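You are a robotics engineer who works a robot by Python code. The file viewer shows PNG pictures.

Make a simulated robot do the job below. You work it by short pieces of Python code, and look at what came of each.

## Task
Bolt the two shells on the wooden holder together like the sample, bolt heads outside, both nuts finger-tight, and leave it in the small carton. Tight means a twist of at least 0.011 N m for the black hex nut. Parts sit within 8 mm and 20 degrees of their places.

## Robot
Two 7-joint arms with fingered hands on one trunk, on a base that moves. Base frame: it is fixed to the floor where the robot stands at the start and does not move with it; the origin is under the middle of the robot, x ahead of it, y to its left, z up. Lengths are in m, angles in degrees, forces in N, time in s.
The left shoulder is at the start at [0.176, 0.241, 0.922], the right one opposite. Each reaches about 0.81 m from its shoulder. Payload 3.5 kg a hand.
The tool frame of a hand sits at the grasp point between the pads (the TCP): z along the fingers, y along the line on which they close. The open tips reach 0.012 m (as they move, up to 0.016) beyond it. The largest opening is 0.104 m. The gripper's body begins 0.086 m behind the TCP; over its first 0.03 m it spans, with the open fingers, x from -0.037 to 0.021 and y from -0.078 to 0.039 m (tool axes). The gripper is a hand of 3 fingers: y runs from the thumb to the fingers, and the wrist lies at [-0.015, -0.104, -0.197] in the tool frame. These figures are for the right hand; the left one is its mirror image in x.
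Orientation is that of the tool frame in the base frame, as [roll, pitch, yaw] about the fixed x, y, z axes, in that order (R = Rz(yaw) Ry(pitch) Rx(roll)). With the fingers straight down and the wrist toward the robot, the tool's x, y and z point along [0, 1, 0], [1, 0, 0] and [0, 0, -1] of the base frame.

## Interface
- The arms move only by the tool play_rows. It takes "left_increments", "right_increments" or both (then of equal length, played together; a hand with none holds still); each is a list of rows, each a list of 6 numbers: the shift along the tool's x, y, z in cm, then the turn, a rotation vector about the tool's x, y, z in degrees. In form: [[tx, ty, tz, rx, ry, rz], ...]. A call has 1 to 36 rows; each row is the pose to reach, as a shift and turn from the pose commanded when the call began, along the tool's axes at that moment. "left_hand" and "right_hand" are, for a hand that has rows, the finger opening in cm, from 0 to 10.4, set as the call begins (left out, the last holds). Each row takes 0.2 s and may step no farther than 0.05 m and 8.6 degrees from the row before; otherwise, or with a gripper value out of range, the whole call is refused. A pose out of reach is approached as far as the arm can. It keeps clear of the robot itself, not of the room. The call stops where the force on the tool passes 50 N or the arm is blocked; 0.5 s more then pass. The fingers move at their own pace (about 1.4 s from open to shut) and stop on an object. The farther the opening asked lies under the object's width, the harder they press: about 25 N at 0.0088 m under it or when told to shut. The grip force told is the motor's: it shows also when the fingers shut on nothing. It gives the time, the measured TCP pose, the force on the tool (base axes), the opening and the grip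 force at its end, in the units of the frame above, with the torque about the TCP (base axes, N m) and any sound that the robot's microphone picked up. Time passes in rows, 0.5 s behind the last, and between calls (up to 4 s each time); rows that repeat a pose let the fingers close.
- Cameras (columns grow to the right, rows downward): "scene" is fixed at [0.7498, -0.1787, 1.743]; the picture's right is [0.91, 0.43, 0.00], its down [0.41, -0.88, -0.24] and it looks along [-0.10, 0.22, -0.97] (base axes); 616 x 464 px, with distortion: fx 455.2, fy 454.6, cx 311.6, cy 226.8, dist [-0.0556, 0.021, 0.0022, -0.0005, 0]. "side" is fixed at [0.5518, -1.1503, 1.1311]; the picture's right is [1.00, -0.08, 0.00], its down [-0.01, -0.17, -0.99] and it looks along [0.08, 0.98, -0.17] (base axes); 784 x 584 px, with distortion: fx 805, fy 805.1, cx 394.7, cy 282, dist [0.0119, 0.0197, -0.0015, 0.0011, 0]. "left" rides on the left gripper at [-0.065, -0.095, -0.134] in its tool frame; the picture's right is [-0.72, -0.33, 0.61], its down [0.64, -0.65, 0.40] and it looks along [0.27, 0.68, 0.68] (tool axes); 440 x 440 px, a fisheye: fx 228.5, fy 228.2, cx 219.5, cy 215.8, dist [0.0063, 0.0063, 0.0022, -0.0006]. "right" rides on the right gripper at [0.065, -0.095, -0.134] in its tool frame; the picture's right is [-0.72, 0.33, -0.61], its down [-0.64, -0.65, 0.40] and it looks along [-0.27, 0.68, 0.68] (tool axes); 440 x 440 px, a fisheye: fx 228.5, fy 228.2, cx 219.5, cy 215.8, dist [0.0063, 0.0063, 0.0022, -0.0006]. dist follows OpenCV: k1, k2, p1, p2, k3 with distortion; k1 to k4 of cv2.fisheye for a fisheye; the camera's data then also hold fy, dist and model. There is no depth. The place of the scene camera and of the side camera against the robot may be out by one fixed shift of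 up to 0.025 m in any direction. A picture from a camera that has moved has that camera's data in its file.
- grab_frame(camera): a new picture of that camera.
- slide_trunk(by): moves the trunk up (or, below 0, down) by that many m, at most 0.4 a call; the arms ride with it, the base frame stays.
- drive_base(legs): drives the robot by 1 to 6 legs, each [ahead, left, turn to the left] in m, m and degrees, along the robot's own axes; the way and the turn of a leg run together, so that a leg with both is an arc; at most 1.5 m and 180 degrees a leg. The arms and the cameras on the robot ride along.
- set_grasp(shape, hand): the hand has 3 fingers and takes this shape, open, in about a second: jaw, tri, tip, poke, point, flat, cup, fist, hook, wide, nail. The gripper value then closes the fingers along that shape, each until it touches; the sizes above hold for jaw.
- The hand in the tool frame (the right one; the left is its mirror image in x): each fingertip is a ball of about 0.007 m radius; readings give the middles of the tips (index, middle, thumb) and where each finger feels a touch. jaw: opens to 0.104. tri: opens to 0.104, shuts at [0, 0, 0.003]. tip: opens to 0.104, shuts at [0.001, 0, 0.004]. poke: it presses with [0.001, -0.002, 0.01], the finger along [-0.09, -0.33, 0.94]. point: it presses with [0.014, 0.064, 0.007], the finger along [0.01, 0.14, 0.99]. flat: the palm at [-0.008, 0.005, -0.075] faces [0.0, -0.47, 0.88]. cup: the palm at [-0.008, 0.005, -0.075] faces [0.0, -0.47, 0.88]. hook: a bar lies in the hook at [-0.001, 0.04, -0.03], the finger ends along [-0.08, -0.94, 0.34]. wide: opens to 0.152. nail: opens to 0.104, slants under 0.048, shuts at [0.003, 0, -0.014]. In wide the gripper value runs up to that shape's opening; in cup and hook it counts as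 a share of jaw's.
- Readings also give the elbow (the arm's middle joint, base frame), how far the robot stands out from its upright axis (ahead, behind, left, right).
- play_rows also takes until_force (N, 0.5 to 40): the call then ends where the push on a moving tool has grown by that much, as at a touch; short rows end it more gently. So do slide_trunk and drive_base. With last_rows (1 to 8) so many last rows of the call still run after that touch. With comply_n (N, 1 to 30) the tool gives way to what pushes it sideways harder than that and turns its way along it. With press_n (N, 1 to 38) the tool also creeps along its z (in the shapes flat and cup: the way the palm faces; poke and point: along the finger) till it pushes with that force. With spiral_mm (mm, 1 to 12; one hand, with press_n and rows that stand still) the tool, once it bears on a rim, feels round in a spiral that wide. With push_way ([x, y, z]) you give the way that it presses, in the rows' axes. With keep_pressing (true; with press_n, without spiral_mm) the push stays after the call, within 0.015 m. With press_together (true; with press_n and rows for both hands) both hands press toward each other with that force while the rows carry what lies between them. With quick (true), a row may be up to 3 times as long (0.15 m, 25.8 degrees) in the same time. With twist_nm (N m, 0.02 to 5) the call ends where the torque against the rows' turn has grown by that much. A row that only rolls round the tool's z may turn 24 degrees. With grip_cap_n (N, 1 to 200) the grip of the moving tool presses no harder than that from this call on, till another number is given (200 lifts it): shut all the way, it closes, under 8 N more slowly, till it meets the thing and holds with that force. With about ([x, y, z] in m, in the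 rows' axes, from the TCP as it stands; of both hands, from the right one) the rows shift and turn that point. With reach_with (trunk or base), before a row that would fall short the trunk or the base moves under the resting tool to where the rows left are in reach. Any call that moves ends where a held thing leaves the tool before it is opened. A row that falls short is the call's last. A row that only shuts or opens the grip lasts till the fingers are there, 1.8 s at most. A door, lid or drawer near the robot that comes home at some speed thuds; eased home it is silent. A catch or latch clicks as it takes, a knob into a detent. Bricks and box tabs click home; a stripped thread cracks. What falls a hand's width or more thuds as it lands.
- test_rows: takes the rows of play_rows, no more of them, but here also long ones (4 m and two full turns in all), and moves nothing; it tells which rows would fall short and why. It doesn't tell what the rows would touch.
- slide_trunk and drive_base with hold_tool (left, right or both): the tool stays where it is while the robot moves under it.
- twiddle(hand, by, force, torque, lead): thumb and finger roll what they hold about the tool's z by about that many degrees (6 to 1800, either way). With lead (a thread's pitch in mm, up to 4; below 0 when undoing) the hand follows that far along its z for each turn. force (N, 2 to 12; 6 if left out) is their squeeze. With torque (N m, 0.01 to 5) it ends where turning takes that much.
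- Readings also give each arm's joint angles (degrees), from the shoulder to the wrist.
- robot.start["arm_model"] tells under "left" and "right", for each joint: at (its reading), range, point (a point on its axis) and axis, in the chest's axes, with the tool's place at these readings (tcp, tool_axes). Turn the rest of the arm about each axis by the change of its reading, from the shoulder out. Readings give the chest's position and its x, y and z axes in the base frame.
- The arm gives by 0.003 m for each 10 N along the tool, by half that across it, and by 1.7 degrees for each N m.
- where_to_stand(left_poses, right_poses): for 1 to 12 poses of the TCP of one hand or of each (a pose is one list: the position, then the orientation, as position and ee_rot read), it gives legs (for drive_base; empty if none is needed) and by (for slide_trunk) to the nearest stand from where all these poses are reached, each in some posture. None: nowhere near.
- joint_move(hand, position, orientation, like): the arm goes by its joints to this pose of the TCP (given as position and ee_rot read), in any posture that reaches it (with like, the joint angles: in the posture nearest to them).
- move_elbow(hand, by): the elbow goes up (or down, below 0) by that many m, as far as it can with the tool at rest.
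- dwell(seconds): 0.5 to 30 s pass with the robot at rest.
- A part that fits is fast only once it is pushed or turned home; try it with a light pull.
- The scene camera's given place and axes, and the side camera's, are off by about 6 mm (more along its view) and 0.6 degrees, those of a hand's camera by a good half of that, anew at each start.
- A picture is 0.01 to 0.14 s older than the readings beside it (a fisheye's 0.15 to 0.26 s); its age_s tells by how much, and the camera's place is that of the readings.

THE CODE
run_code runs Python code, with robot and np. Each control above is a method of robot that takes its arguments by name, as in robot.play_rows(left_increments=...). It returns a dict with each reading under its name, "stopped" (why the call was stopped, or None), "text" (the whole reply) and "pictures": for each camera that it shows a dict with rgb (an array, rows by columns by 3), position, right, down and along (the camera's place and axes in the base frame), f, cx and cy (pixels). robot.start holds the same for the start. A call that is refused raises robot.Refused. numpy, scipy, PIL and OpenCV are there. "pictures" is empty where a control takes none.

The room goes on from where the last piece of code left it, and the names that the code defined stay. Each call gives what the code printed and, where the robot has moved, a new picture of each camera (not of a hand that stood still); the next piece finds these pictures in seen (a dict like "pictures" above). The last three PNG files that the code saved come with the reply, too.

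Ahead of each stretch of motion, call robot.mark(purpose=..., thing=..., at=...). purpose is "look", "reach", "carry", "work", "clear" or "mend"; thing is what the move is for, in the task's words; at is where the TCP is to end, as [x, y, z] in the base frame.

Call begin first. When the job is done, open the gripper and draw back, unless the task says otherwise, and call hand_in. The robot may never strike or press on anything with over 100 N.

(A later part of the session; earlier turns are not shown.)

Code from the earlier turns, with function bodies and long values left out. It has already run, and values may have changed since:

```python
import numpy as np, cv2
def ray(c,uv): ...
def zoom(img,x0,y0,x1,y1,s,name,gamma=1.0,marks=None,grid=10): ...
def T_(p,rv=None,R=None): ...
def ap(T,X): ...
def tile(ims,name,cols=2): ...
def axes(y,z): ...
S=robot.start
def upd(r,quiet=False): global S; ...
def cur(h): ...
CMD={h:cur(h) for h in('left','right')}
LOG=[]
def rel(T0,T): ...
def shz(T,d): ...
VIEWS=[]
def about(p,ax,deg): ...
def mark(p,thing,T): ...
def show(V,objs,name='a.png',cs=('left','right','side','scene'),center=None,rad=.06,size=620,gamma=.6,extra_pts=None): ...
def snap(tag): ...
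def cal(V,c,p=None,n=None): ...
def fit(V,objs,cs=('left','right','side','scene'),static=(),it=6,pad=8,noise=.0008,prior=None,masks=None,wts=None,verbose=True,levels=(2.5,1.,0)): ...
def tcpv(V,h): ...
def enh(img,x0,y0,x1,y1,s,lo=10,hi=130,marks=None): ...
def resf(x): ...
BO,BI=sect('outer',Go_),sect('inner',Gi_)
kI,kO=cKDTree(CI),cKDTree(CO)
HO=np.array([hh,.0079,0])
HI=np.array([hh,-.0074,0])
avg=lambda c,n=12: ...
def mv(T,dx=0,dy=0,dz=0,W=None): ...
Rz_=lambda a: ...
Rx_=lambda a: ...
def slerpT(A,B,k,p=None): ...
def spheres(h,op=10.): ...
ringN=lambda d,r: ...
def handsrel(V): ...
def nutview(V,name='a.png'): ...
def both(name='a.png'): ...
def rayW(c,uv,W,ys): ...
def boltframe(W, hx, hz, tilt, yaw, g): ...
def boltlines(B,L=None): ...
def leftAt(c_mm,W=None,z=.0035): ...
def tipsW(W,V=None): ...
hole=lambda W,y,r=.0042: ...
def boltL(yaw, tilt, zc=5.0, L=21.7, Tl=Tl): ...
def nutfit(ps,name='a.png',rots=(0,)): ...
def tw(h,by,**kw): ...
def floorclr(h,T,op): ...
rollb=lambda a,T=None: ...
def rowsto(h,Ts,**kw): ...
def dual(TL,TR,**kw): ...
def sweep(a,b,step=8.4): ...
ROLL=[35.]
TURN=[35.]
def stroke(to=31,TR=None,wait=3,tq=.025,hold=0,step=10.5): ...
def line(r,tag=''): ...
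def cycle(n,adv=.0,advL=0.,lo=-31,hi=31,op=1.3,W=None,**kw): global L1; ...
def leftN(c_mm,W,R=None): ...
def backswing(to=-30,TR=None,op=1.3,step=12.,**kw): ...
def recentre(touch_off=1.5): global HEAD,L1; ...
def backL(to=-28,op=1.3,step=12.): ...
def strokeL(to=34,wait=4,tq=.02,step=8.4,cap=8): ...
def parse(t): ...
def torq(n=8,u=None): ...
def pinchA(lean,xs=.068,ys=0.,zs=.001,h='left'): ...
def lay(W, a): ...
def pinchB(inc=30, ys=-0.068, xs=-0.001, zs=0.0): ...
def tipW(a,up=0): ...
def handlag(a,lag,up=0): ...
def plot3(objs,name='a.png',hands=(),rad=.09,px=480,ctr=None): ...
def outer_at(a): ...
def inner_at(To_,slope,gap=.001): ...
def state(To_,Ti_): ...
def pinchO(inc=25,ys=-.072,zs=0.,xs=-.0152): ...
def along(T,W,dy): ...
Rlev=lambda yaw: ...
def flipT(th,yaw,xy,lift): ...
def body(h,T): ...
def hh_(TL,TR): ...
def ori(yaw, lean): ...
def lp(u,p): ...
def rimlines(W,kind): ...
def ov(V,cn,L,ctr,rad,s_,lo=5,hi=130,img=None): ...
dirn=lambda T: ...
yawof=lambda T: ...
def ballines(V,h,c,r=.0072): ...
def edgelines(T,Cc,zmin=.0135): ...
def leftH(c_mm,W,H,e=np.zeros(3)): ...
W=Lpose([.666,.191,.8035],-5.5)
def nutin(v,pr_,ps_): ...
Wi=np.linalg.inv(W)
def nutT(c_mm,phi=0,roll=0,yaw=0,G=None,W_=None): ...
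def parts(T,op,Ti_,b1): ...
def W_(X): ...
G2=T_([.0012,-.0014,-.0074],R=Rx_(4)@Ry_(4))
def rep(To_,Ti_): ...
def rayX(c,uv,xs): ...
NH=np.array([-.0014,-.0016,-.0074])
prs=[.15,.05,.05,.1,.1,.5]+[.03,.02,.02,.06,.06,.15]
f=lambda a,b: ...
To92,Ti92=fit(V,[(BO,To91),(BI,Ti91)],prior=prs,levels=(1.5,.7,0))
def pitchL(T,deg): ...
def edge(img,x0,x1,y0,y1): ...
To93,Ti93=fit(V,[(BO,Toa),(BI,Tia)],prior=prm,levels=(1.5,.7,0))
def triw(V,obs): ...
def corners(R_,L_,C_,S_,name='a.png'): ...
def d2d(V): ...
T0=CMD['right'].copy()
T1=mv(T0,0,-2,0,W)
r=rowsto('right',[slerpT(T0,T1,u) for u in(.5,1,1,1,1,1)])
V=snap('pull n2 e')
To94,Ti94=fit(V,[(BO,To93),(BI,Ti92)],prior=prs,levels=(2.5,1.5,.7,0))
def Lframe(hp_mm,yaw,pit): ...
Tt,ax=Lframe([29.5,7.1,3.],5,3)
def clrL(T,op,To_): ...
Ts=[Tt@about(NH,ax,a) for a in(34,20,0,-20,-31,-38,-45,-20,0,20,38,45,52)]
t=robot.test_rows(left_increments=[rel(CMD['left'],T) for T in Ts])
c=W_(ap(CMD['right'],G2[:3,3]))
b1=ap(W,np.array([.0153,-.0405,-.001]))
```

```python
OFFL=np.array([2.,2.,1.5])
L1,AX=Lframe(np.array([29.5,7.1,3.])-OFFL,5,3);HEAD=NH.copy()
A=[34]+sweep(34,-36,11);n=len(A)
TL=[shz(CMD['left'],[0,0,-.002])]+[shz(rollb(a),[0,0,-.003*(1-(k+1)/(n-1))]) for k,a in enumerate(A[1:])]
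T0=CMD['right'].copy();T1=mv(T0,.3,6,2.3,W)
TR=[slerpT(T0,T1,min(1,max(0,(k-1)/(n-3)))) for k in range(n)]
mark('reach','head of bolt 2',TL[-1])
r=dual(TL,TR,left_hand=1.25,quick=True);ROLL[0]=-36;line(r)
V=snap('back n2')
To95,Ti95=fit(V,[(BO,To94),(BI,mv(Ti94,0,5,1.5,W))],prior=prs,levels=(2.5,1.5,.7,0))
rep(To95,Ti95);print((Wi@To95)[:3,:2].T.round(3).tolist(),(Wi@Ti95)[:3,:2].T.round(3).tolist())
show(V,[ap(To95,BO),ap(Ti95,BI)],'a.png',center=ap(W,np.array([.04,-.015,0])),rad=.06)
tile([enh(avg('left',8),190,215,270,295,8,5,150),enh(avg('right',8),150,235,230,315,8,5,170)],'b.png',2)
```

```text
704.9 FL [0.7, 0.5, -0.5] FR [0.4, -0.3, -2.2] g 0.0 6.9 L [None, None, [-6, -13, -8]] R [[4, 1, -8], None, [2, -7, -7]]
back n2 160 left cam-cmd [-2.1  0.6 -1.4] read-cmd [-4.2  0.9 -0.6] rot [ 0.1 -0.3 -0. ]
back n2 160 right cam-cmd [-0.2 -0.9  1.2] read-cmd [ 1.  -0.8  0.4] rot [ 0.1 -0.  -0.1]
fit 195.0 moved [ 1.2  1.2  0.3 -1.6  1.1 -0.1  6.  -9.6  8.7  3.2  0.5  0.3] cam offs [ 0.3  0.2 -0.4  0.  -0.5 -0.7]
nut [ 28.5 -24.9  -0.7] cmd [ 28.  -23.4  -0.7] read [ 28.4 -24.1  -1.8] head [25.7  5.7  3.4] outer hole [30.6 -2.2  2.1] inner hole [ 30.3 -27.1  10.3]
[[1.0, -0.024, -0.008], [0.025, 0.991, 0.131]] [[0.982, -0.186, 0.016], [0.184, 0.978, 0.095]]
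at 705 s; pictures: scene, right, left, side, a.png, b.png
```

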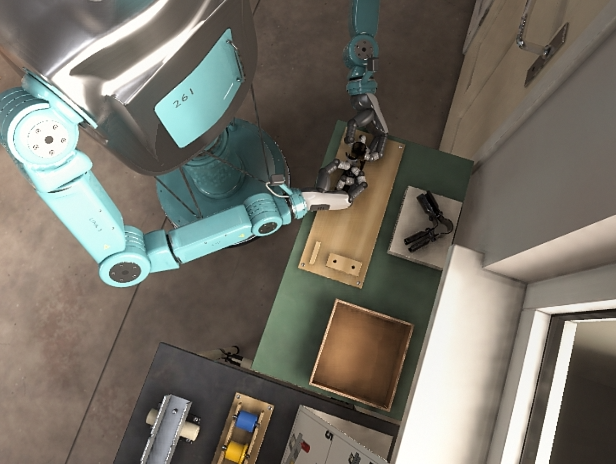

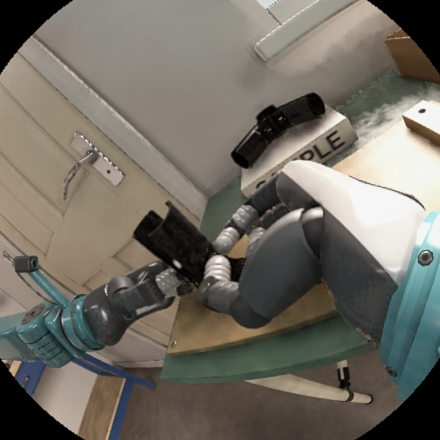

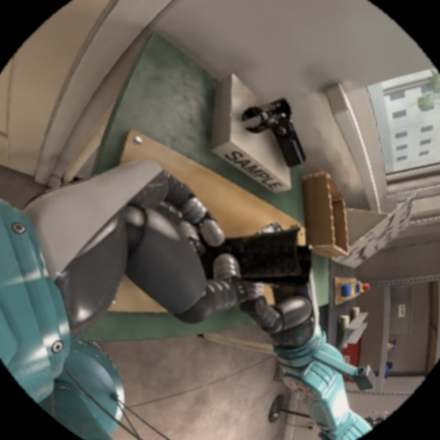

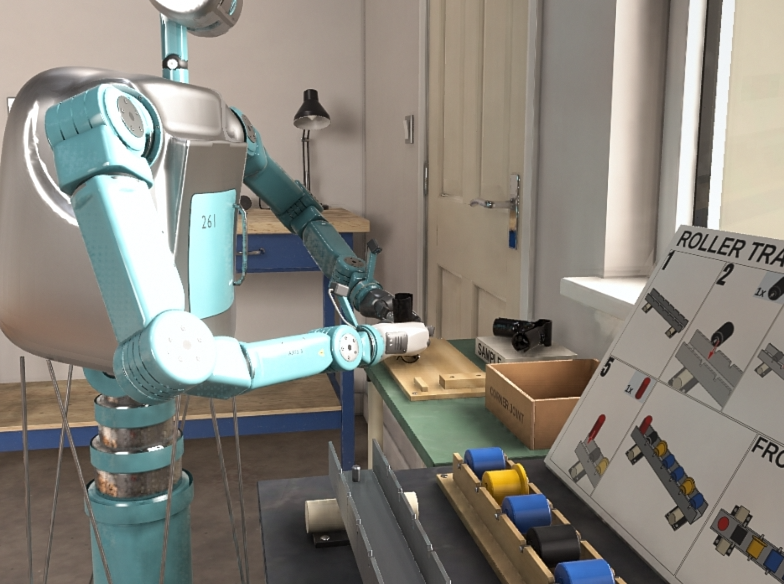

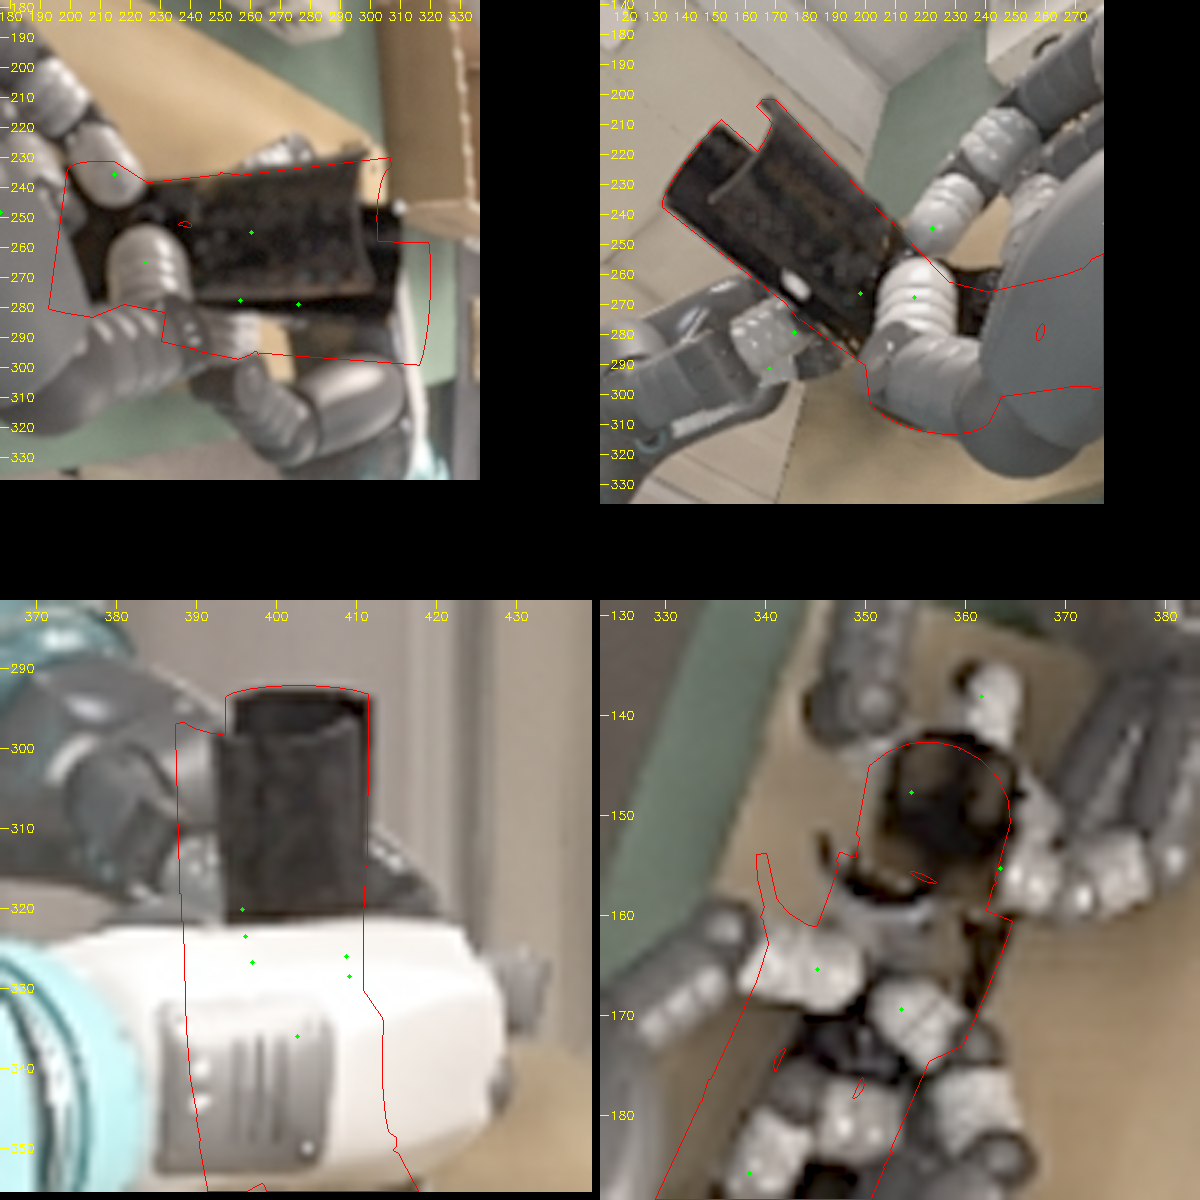

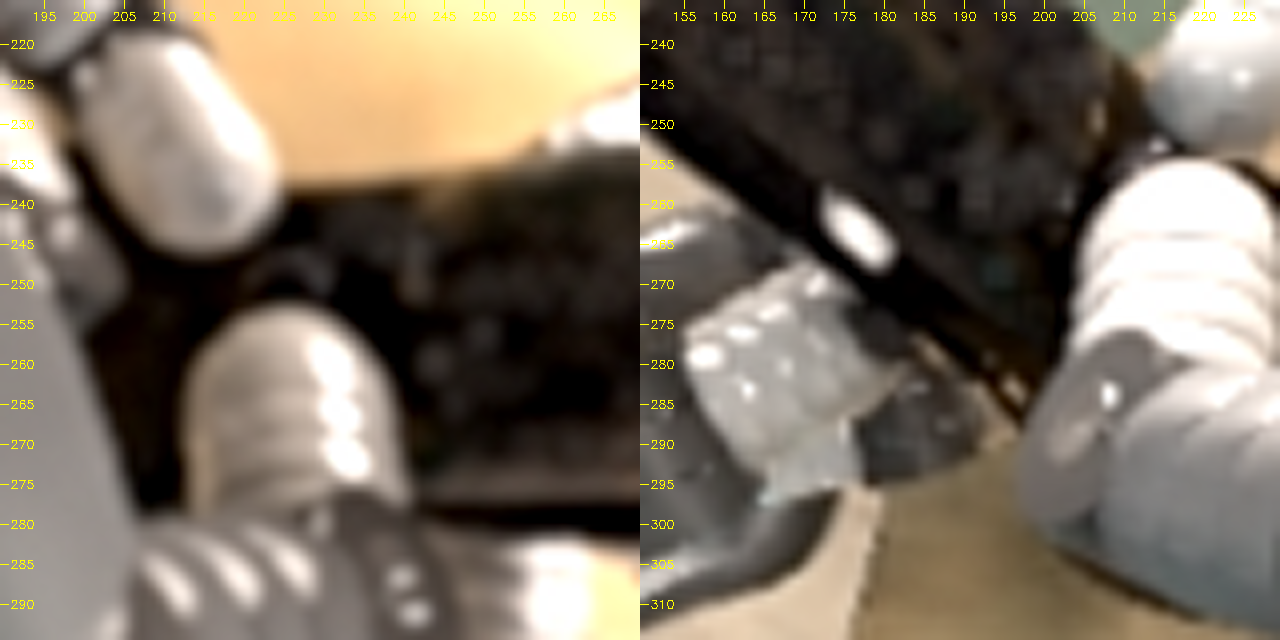

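```python
def boltT(under_mm,tip_mm):
    a=ap(W,np.array(under_mm)/1000);b=ap(W,np.array(tip_mm)/1000);z=(b-a)/np.linalg.norm(b-a);y=np.cross(z,[0,0,1.]);y/=np.linalg.norm(y)
    return T_(a,R=np.c_[np.cross(y,z),y,z])
B=boltT([31,1.8,2.5],[28.5,-23,0]);Lq=avg('left',24);Rq=avg('right',24)
ims=ov(V,'left',boltlines(B),B[:3,3],24,14,3,70,img=Lq)+ov(V,'right',boltlines(B),B[:3,3],24,14,3,120,img=Rq)
tile(ims,'a.png',2)
TLv=tcpv(V,'left');print('thumb touch in W',W_(ap(TLv,np.array(S['left_touch'][2]))),'tips',W_(ap(TLv,np.array(S['left_fingertips']))))
TRv=tcpv(V,'right');print('right touches',W_(ap(TRv,np.array([S['right_touch'][0],S['right_touch'][2]]))))
```

```text
thumb touch in W [36.1  6.   9.8] tips [[18.  13.4 -9.8]
 [19.9 45.4 13. ]
 [32.9 12.5 13.1]]
right touches [[ 31.3 -25.1  -3.5]
 [ 29.6 -24.4   5.3]]
at 705 s; pictures: a.png
```

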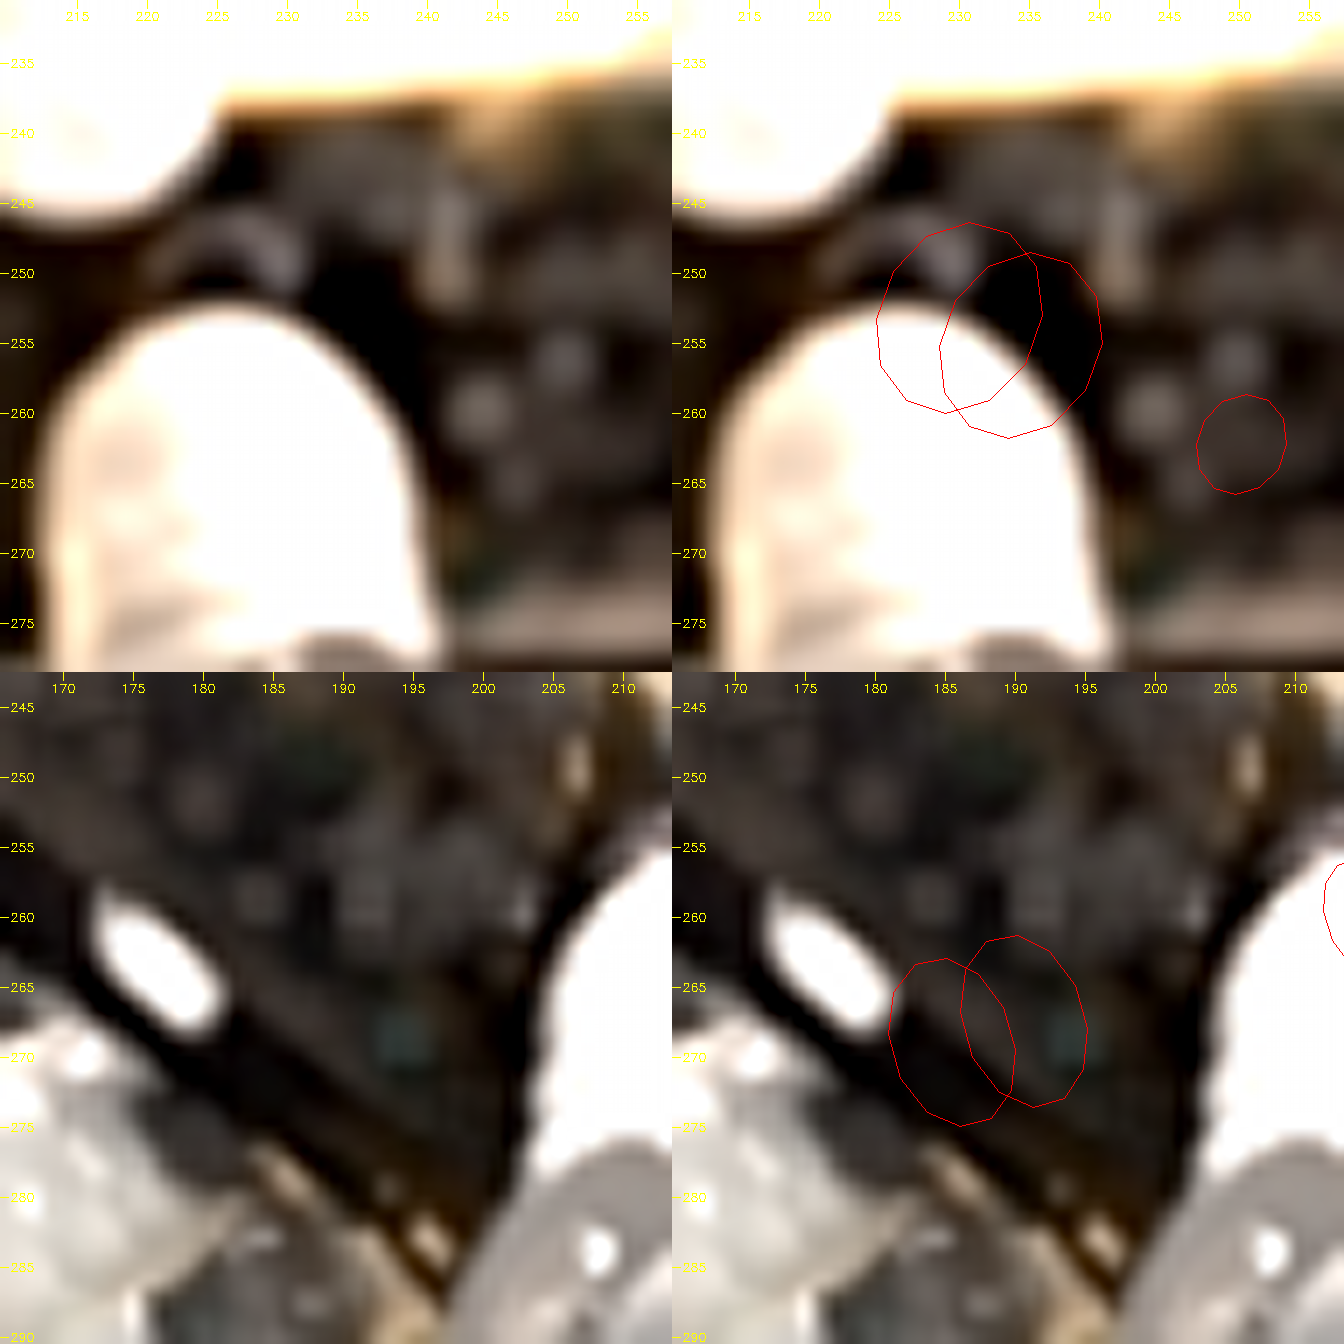

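```python
c=cal(V,'left');o=c['position'];d=ray(c,np.array([225.7,251.5]));d=np.array(d).reshape(-1)[-3:]
Ti_=np.linalg.inv(TLv);ot=ap(Ti_,o);dt=Ti_[:3,:3]@d
for z in(-8,-10,-12):
    p=ot+dt*(z/1000-ot[2])/dt[2];print(z,(p*1000).round(1),W_(ap(TLv,p)))
r=upd(robot.dwell(seconds=1.0),True);line(r)
```

```text
-8 [-3.2  0.  -8. ] [26.2  6.4  1.1]
-10 [ -4.1  -1.5 -10. ] [27.9  8.3  1.9]
-12 [ -5.  -3. -12.] [29.6 10.2  2.7]
 705.9 FL [-0.35, 0.59, -0.39] FR [0.14, -0.67, -0.69] g 0.1 7.1 L [None, None, [-6, -13, -9]] R [[5, 2, -9], None, [3, -8, -8]]
at 706 s; pictures: scene, side
```

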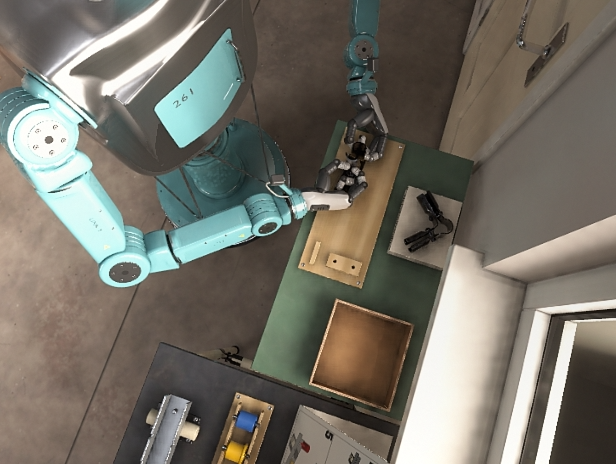

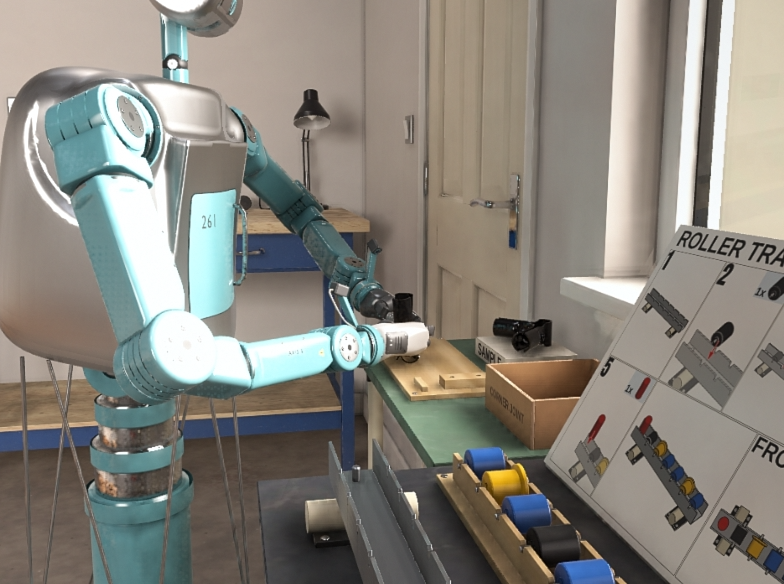

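```python
BL=[3.]
def backL2(to=-36,op=1.2,step=14.):
    A=sweep(ROLL[0],to,step);n=len(A)
    TL=[CMD['left'].copy()]+[mv(rollb(a),BL[0]*(k+1)/n,0,0,W) for k,a in enumerate(A)]
    r=upd(robot.play_rows(left_increments=[rel(CMD['left'],T) for T in TL],left_hand=op,quick=True),True);LOG.append(r['text'])
    CMD['left']=TL[-1] if not r['stopped'] else cur('left');ROLL[0]=to;line(r,'back')
    if r['stopped']:print(r['stopped'])
    return r
def strokeL2(to=38,wait=3,tq=.035,step=10.5,cap=9,hold=0):
    a0=ROLL[0];A=sweep(a0,to,step)
    TL=[mv(rollb(a0),BL[0],0,0,W)]*wait+[mv(rollb(a),BL[0]*max(0,1-(k+1)/3),0,0,W) for k,a in enumerate(A+[to]*hold)]
    r=upd(robot.play_rows(left_increments=[rel(CMD['left'],T) for T in TL],left_hand=0,grip_cap_n=cap,twist_nm=tq,quick=step>8.5),True);LOG.append(r['text'])
    CMD['left']=TL[-1] if not r['stopped'] else cur('left');ROLL[0]=to if not r['stopped'] else rel(L1,CMD['left'])[5];TURN[0]+=ROLL[0]-a0;line(r,'fwd %.0f'%ROLL[0])
    if r['stopped']:print(r['stopped'])
    return r
TURN[0]=65
mark('work','screw bolt 2 into its nut',rollb(38))
r=strokeL2(wait=4);V=snap('s1');d2d(V);rep(To95,Ti94)
```

```text
fwd 38 709.1 FL [0.3, 2.6, -0.5] FR [0.2, -2.6, -0.1] g 8.5 7.3 L [[-6, 5, -8], None, [-5, -7, -9]] R None
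s1 161 left cam-cmd [-1.   2.   0.2] read-cmd [-1.6  2.4  0.1] rot [-0.2  0.1  0.3]
s1 161 right cam-cmd [-0.4 -1.4  0.8] read-cmd [-0.5 -1.8  0.4] rot [ 0.1 -0.  -0.1]
touch distance [-1.1  0.9 33. ]
nut [ 28.8 -24.9  -0.4] cmd [ 28.  -23.4  -0.7] read [ 28.4 -25.3  -0.4] head [27.7  7.   2.7] outer hole [30.6 -2.2  2.1] inner hole [ 26.7 -21.3  -0.7]
at 709 s; pictures: scene, right, left, side
```

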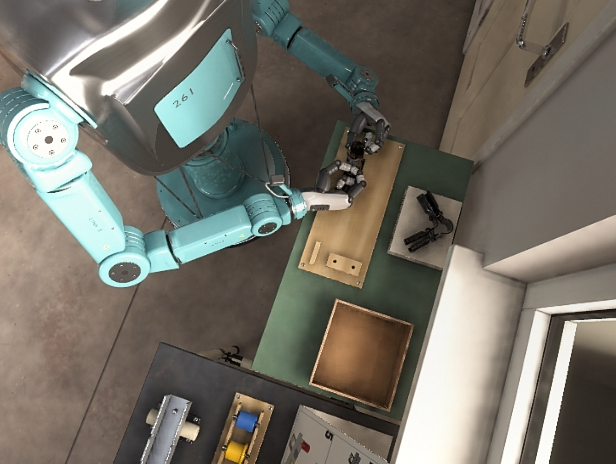

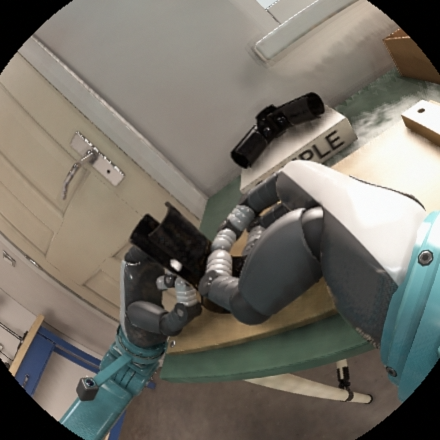

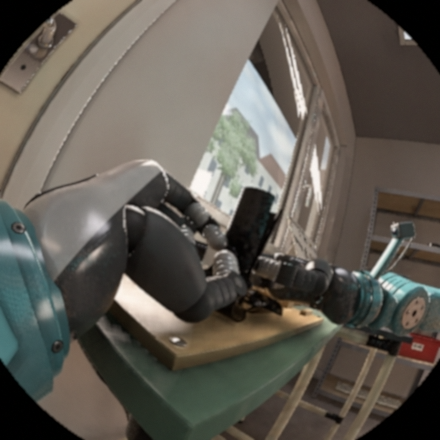

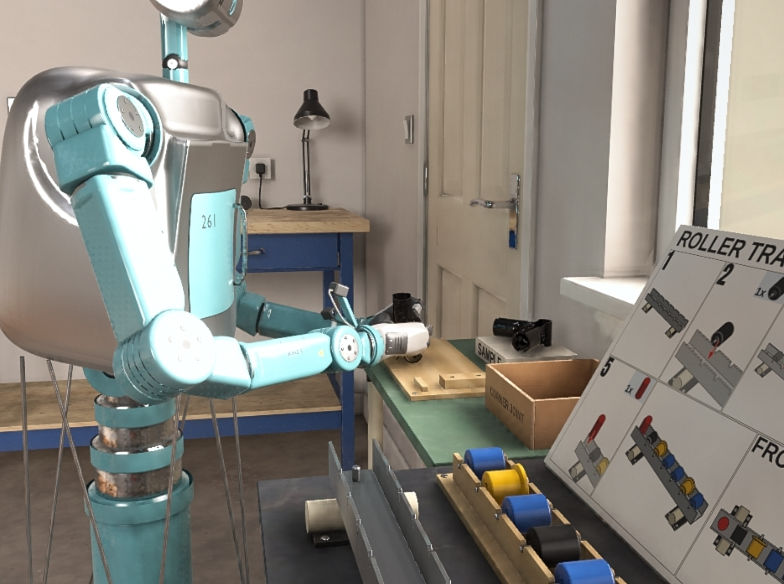

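```python
print(LOG[-1])
To96,Ti96=fit(V,[(BO,To94),(BI,mv(Ti94,0,4,1.5,W))],prior=prs,levels=(2.5,1.5,.7,0))
rep(To96,Ti96);print((Wi@To96)[:3,:2].T.round(3).tolist(),(Wi@Ti96)[:3,:2].T.round(3).tolist())
show(V,[ap(To96,BO),ap(Ti96,BI)],'a.png',center=ap(W,np.array([.04,-.015,0])),rad=.06)
tile([enh(avg('left',12),215,235,295,315,8,5,150),enh(avg('right',12),175,225,255,305,8,5,170),zoom(avg('scene',12),335,145,375,185,16,None,.55)],'b.png',3)
```

```text
t: 709.1
left_position: [0.6657, 0.1913, 0.8307]
left_ee_rot: [93.8, 51.6, 4.4]
left_ft_force: [0.3, 2.6, -0.5]
left_ft_torque: [-0.01, 0.0, -0.03]
left_opening: 0.0046
left_grip_force: 8.5
left_shape: nail
left_fingertips: [[-0.004, 0.0083, -0.0145], [0.008, -0.0032, -0.0595], [-0.0034, -0.0111, -0.0156]]
left_touch: [[-0.0059, 0.0052, -0.0075], -, [-0.0054, -0.0071, -0.0091]]
left_joint angles: [-2.0, 7.2, 3.8, 89.5, 130.3, -59.1, -62.0]
left_elbow: [0.3244, 0.4211, 0.8487]
right_position: [0.666, 0.1729, 0.8299]
right_ee_rot: [-142.9, -83.2, 47.0]
right_ft_force: [0.2, -2.6, -0.1]
right_ft_torque: [0.02, -0.01, 0.04]
right_opening: 0.0001
right_grip_force: 7.3
right_shape: nail
right_fingertips: [[0.005, 0.0028, -0.0137], [-0.008, -0.0034, -0.056], [0.0034, -0.0083, -0.016]]
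right_joint angles: [31.4, 22.5, -63.5, 96.2, 15.1, -3.3, 104.0]
right_elbow: [0.3484, -0.2088, 0.8839]
left joints allow a turn about the tool's z of: [130.0, -240.0]
trunk travel left (down, up): [-0.244, 0.51]
robot x, y, heading: [0.2153, 0.16, -11.8]
stands out: [0.486, 0.24, 0.363, 0.403]
chest position: [0.2816, 0.1443, 1.1502]
chest axes: [[0.9633, -0.2027, -0.1758], [0.2059, 0.9786, 0.0], [0.172, -0.0362, 0.9844]]
fit 205.0 moved [ 0.5  3.9 -0.   1.2 -0.8  0.1  0.1  1.3  0.3 -0.3 -0.3  1.1] cam offs [ 0.   0.1  0.3  0.  -0.  -1.1]
nut [ 27.7 -24.9  -0.4] cmd [ 28.  -23.4  -0.7] read [ 28.4 -25.3  -0.4] head [28.   7.1  2.6] outer hole [29.8  0.3  4. ] inner hole [ 26.6 -15.9   1.1]
[[0.999, -0.025, 0.03], [0.019, 0.982, 0.187]] [[0.985, -0.171, 0.032], [0.171, 0.985, 0.024]]
at 709 s; pictures: a.png, b.png
```

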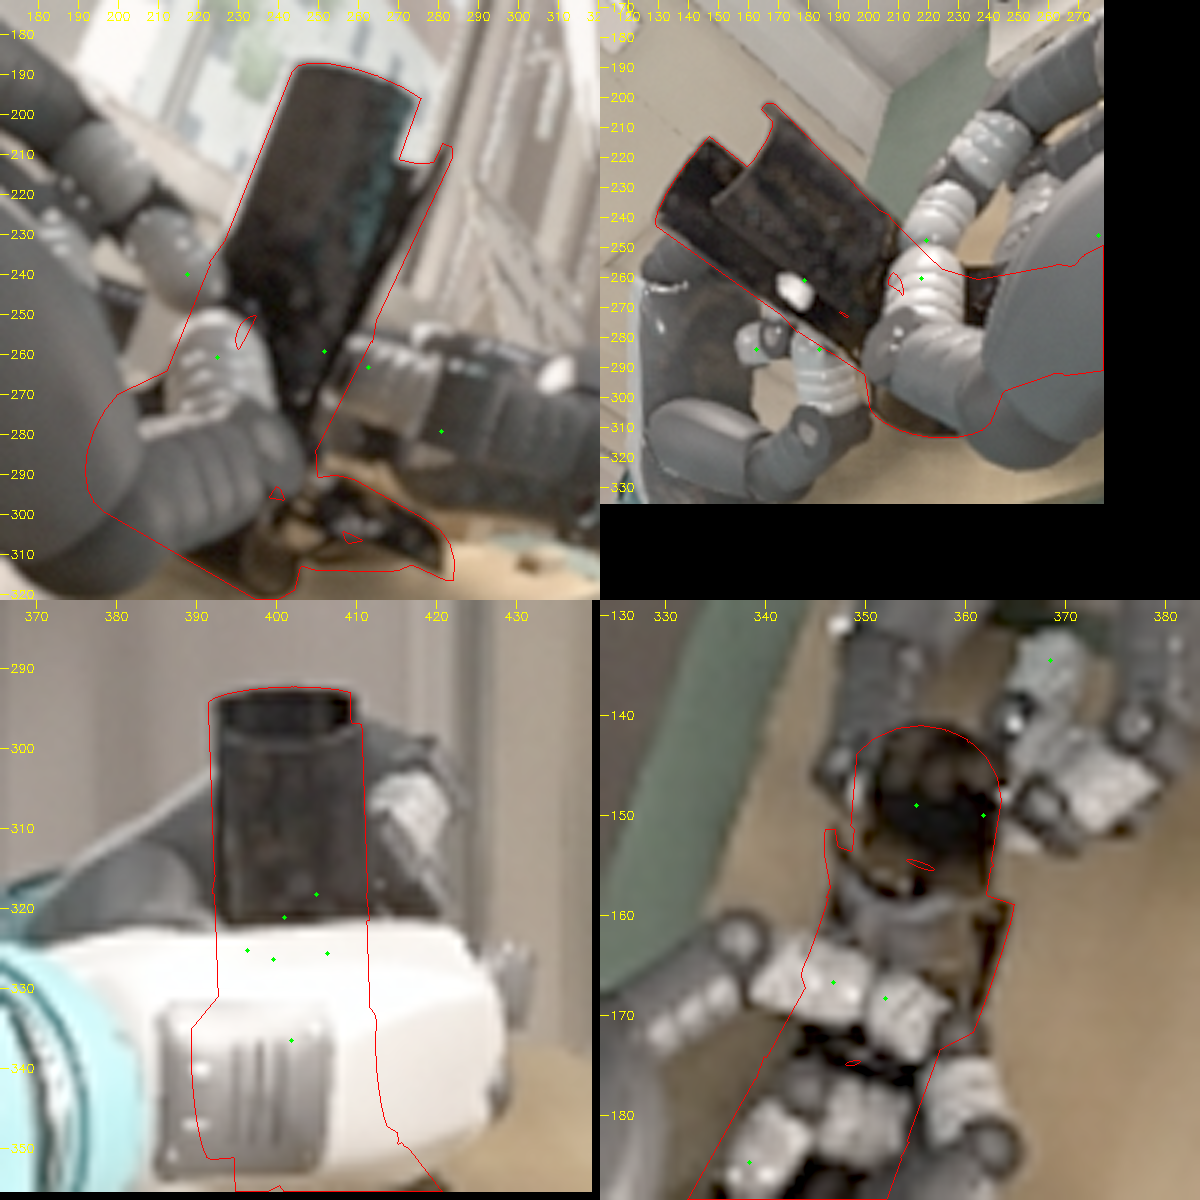

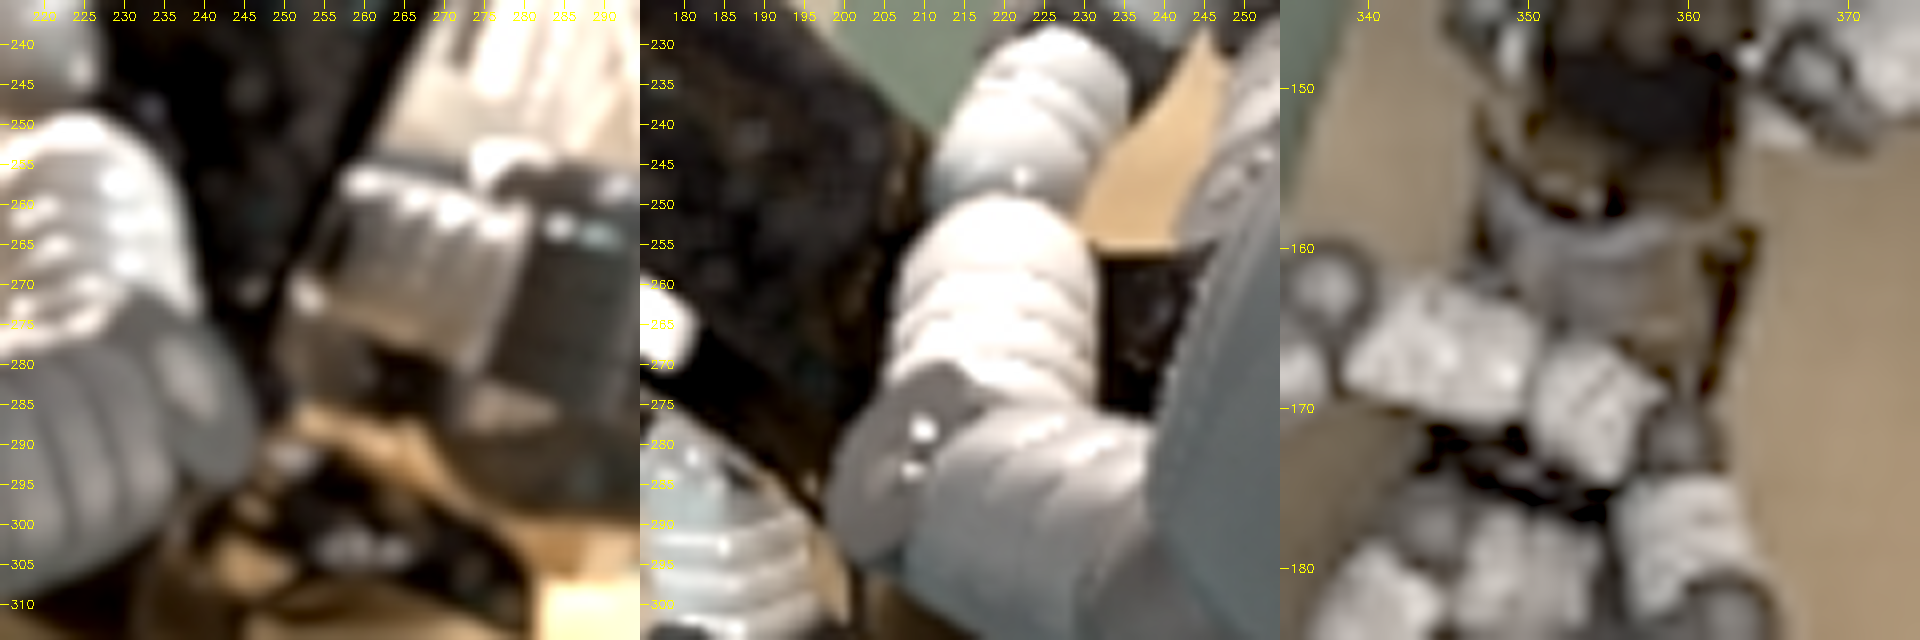

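```python
TLv=tcpv(V,'left');print('left touches',W_(ap(TLv,np.array([S['left_touch'][0],S['left_touch'][2]]))))
T0=CMD['right'].copy();T1=mv(T0,-.8,0,0,W)
mark('mend','grip nut 2 anew',T1)
r=rowsto('right',[slerpT(T0,T1,u) for u in(.4,.8,1)],right_hand=1.35);line(r)
V=snap('right open n2')
To97,Ti97=fit(V,[(BO,To96),(BI,Ti96)],prior=prs,levels=(1.5,.7,0))
rep(To97,Ti97);print((Wi@To97)[:3,:2].T.round(3).tolist(),(Wi@Ti97)[:3,:2].T.round(3).tolist())
ho=W_(ap(To97,HO));hi=W_(ap(Ti97,HI))+[1.2,0,0];u=(hi-ho)/np.linalg.norm(hi-ho);nc=hi+u*6.5;print('nut guess',nc)
B=boltT(nc-u*26.2,nc);Rq=avg('right',24)
ims=ov(V,'right',boltlines(B,23.7),ap(W,nc/1000),24,14,3,120,img=Rq)+ov(V,'scene',boltlines(B,23.7),ap(W,nc/1000),16,21,3,150,img=avg('scene',16))
tile(ims,'a.png',2)
```

```text
left touches [[35.7  7.2  0.1]
 [27.8  7.9  9.6]]
t 710.6
  + left_touch : [[-0.0063, 0.0041, -0.0078], None, [-0.0052, -0.0076, -0.0078]]
  + right joints allow a turn about the tool's z of : [180.0, -100.0]
 710.6 FL [-0.4, -0.5, -0.2] FR [1.0, -0.6, 0.3] g 3.8 0.1 L [[-6, 4, -8], None, [-5, -8, -8]] R None
right open n2 162 left cam-cmd [-1.1  1.  -0.2] read-cmd [-0.9  1.3  1.1] rot [-0.   0.1  0.1]
right open n2 162 right cam-cmd [ 0.9 -1.4 -0.2] read-cmd [-0.6 -0.5  0.1] rot [-0.  -0.2 -0. ]
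fit 222.4 moved [-0.6 -2.1  0.7  0.3  0.9  0.2 -0.4 -4.1 -0.4  0.5  1.8 -0.6] cam offs [-0.1 -0.1  0.2 -0.4  0.5  0.1]
nut [ 27.1 -24.2  -1.3] cmd [ 27.2 -23.4  -0.7] read [ 27.3 -24.   -0.2] head [27.5  5.8  2.8] outer hole [29.1 -1.7  4.1] inner hole [ 25.7 -20.    0.5]
[[1.0, -0.018, 0.014], [0.015, 0.981, 0.193]] [[0.983, -0.181, -0.004], [0.181, 0.983, 0.033]]
nut guess [ 26.13855338 -26.33385145  -0.74600356]
at 711 s; pictures: scene, right, side, a.png
```

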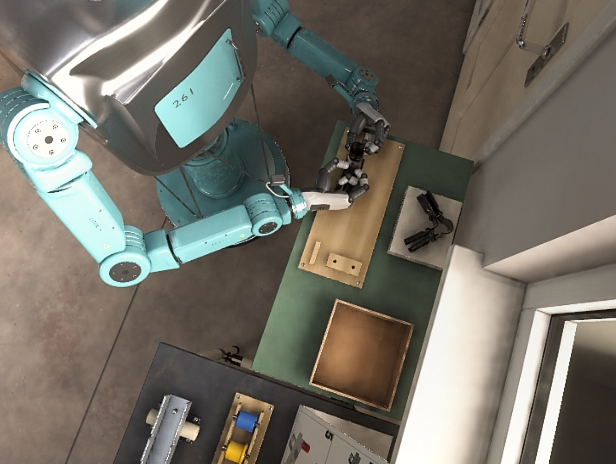

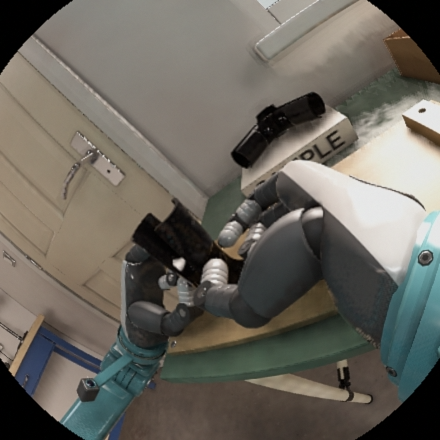

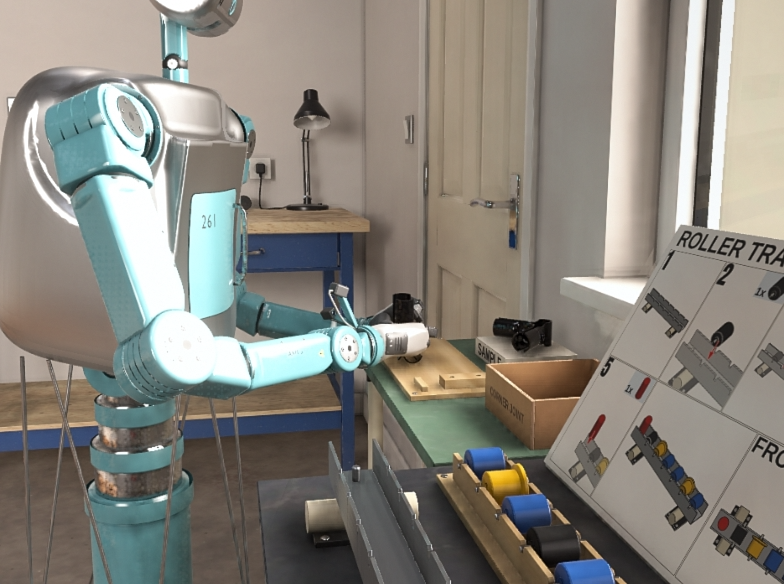

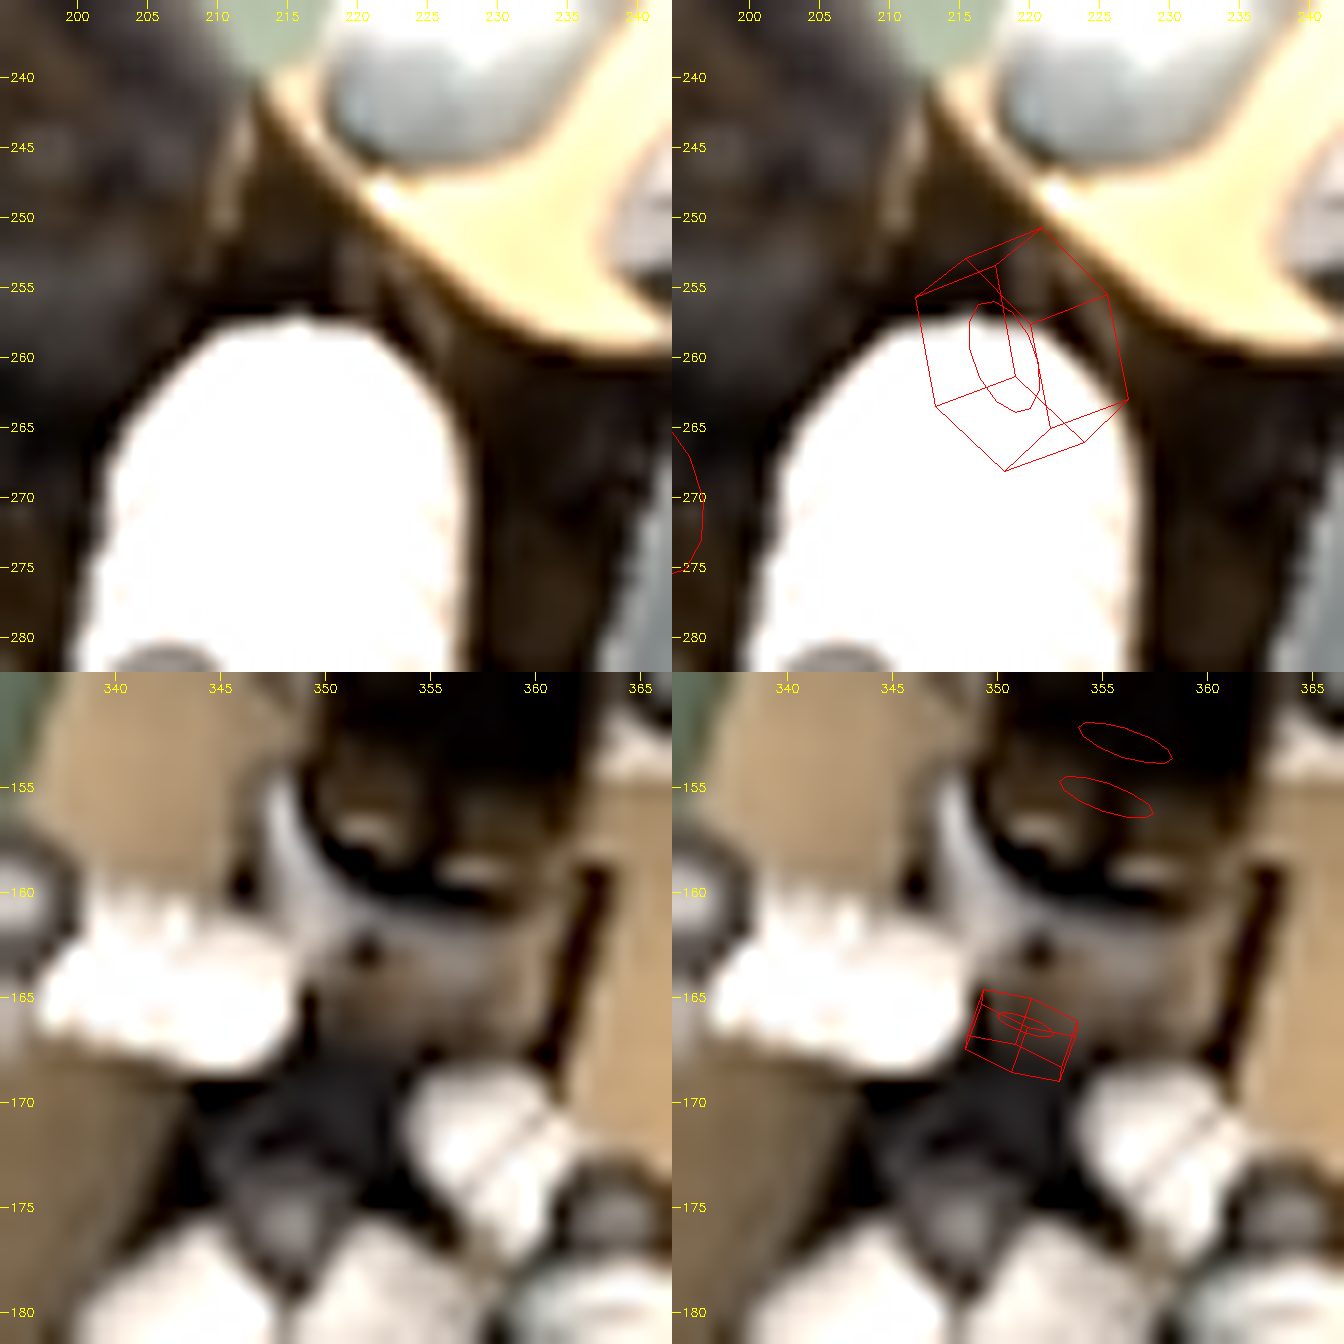

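```python
T0=CMD['right'].copy();T1=mv(T0,-.3,3.5,1.2,W)
r=rowsto('right',[slerpT(T0,T1,u) for u in(.4,.8,1)]);line(r)
r=rowsto('right',[T1]*4,right_hand=0,grip_cap_n=9);line(r);print(S['right_opening'],S['right_fingertips'])
V=snap('regrip n2');d2d(V)
To98,Ti98=fit(V,[(BO,To97),(BI,Ti97)],prior=prs,levels=(1.5,.7,0))
rep(To98,Ti98);print((Wi@To98)[:3,:2].T.round(3).tolist(),(Wi@Ti98)[:3,:2].T.round(3).tolist())
def tw(V):
    for h in('left','right'):
        t=V['S'].get(h+'_touch')
        if t and t[0] is not None and t[2] is not None:print(h,'touch mid in W',W_(ap(tcpv(V,h),np.mean([t[0],t[2]],0))))
tw(V)
```

```text
t 711.6
  + left_touch : [[-0.0048, 0.0028, -0.0074], None, [-0.0054, -0.0062, -0.0077]]
  + right_touch : [None, [-0.0131, 0.0043, -0.0244], [0.0072, -0.0144, -0.0079]]
  + right joints allow a turn about the tool's z of : [180.0, -100.0]
 711.6 FL [0.0, 1.1, 0.5] FR [1.5, -2.7, 0.5] g 4.7 0.0 L [[-5, 3, -7], None, [-5, -6, -8]] R [None, [-13, 4, -24], [7, -14, -8]]
t 713.6
  + left_mean force : [0.16, 2.12, -0.27]
  + left_touch : [[-0.0055, 0.0032, -0.0081], None, [-0.0048, -0.0072, -0.008]]
  + right_mean force : [0.38, -2.24, 0.12]
  + right_touch : [[-0.0012, 0.0046, -0.0099], None, [-0.0007, -0.007, -0.0087]]
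  + right joints allow a turn about the tool's z of : [180.0, -100.0]
 713.6 FL [0.16, 2.12, -0.27] FR [0.38, -2.24, 0.12] g 8.0 9.4 L [[-6, 3, -8], None, [-5, -7, -8]] R [[-1, 5, -10], None, [-1, -7, -9]]
0.0057 [[0.0025, 0.0091, -0.0137], [-0.0075, -0.004, -0.058], [0.0022, -0.0124, -0.0144]]
regrip n2 163 left cam-cmd [-1.2  1.6  0.4] read-cmd [-0.7  0.6 -0.6] rot [-0.1 -0.   0.1]
regrip n2 163 right cam-cmd [-0.6 -1.4  0.9] read-cmd [-0.2 -3.1  0.5] rot [ 0.1 -0.   0. ]
touch distance [ 3.4 -1.4 30.8]
fit 231.9 moved [ 0.5  1.3  0.9  0.8  0.3  0.   0.3  3.4  3.4 -0.2  1.3  2. ] cam offs [-0.2  0.2 -0.1 -0.  -0.1 -0.8]
nut [ 27.  -21.5   0.9] cmd [ 26.9 -19.9   0.5] read [ 27.4 -23.    0.4] head [27.8  6.7  3.1] outer hole [29.5 -0.7  5.5] inner hole [ 26.  -16.5   3.8]
[[1.0, -0.017, 0.008], [0.015, 0.978, 0.209]] [[0.99, -0.14, -0.028], [0.141, 0.99, 0.029]]
left touch mid in W [30.5  6.9  5.7]
right touch mid in W [ 25.  -23.6   0.9]
at 714 s; pictures: scene, right, side
```

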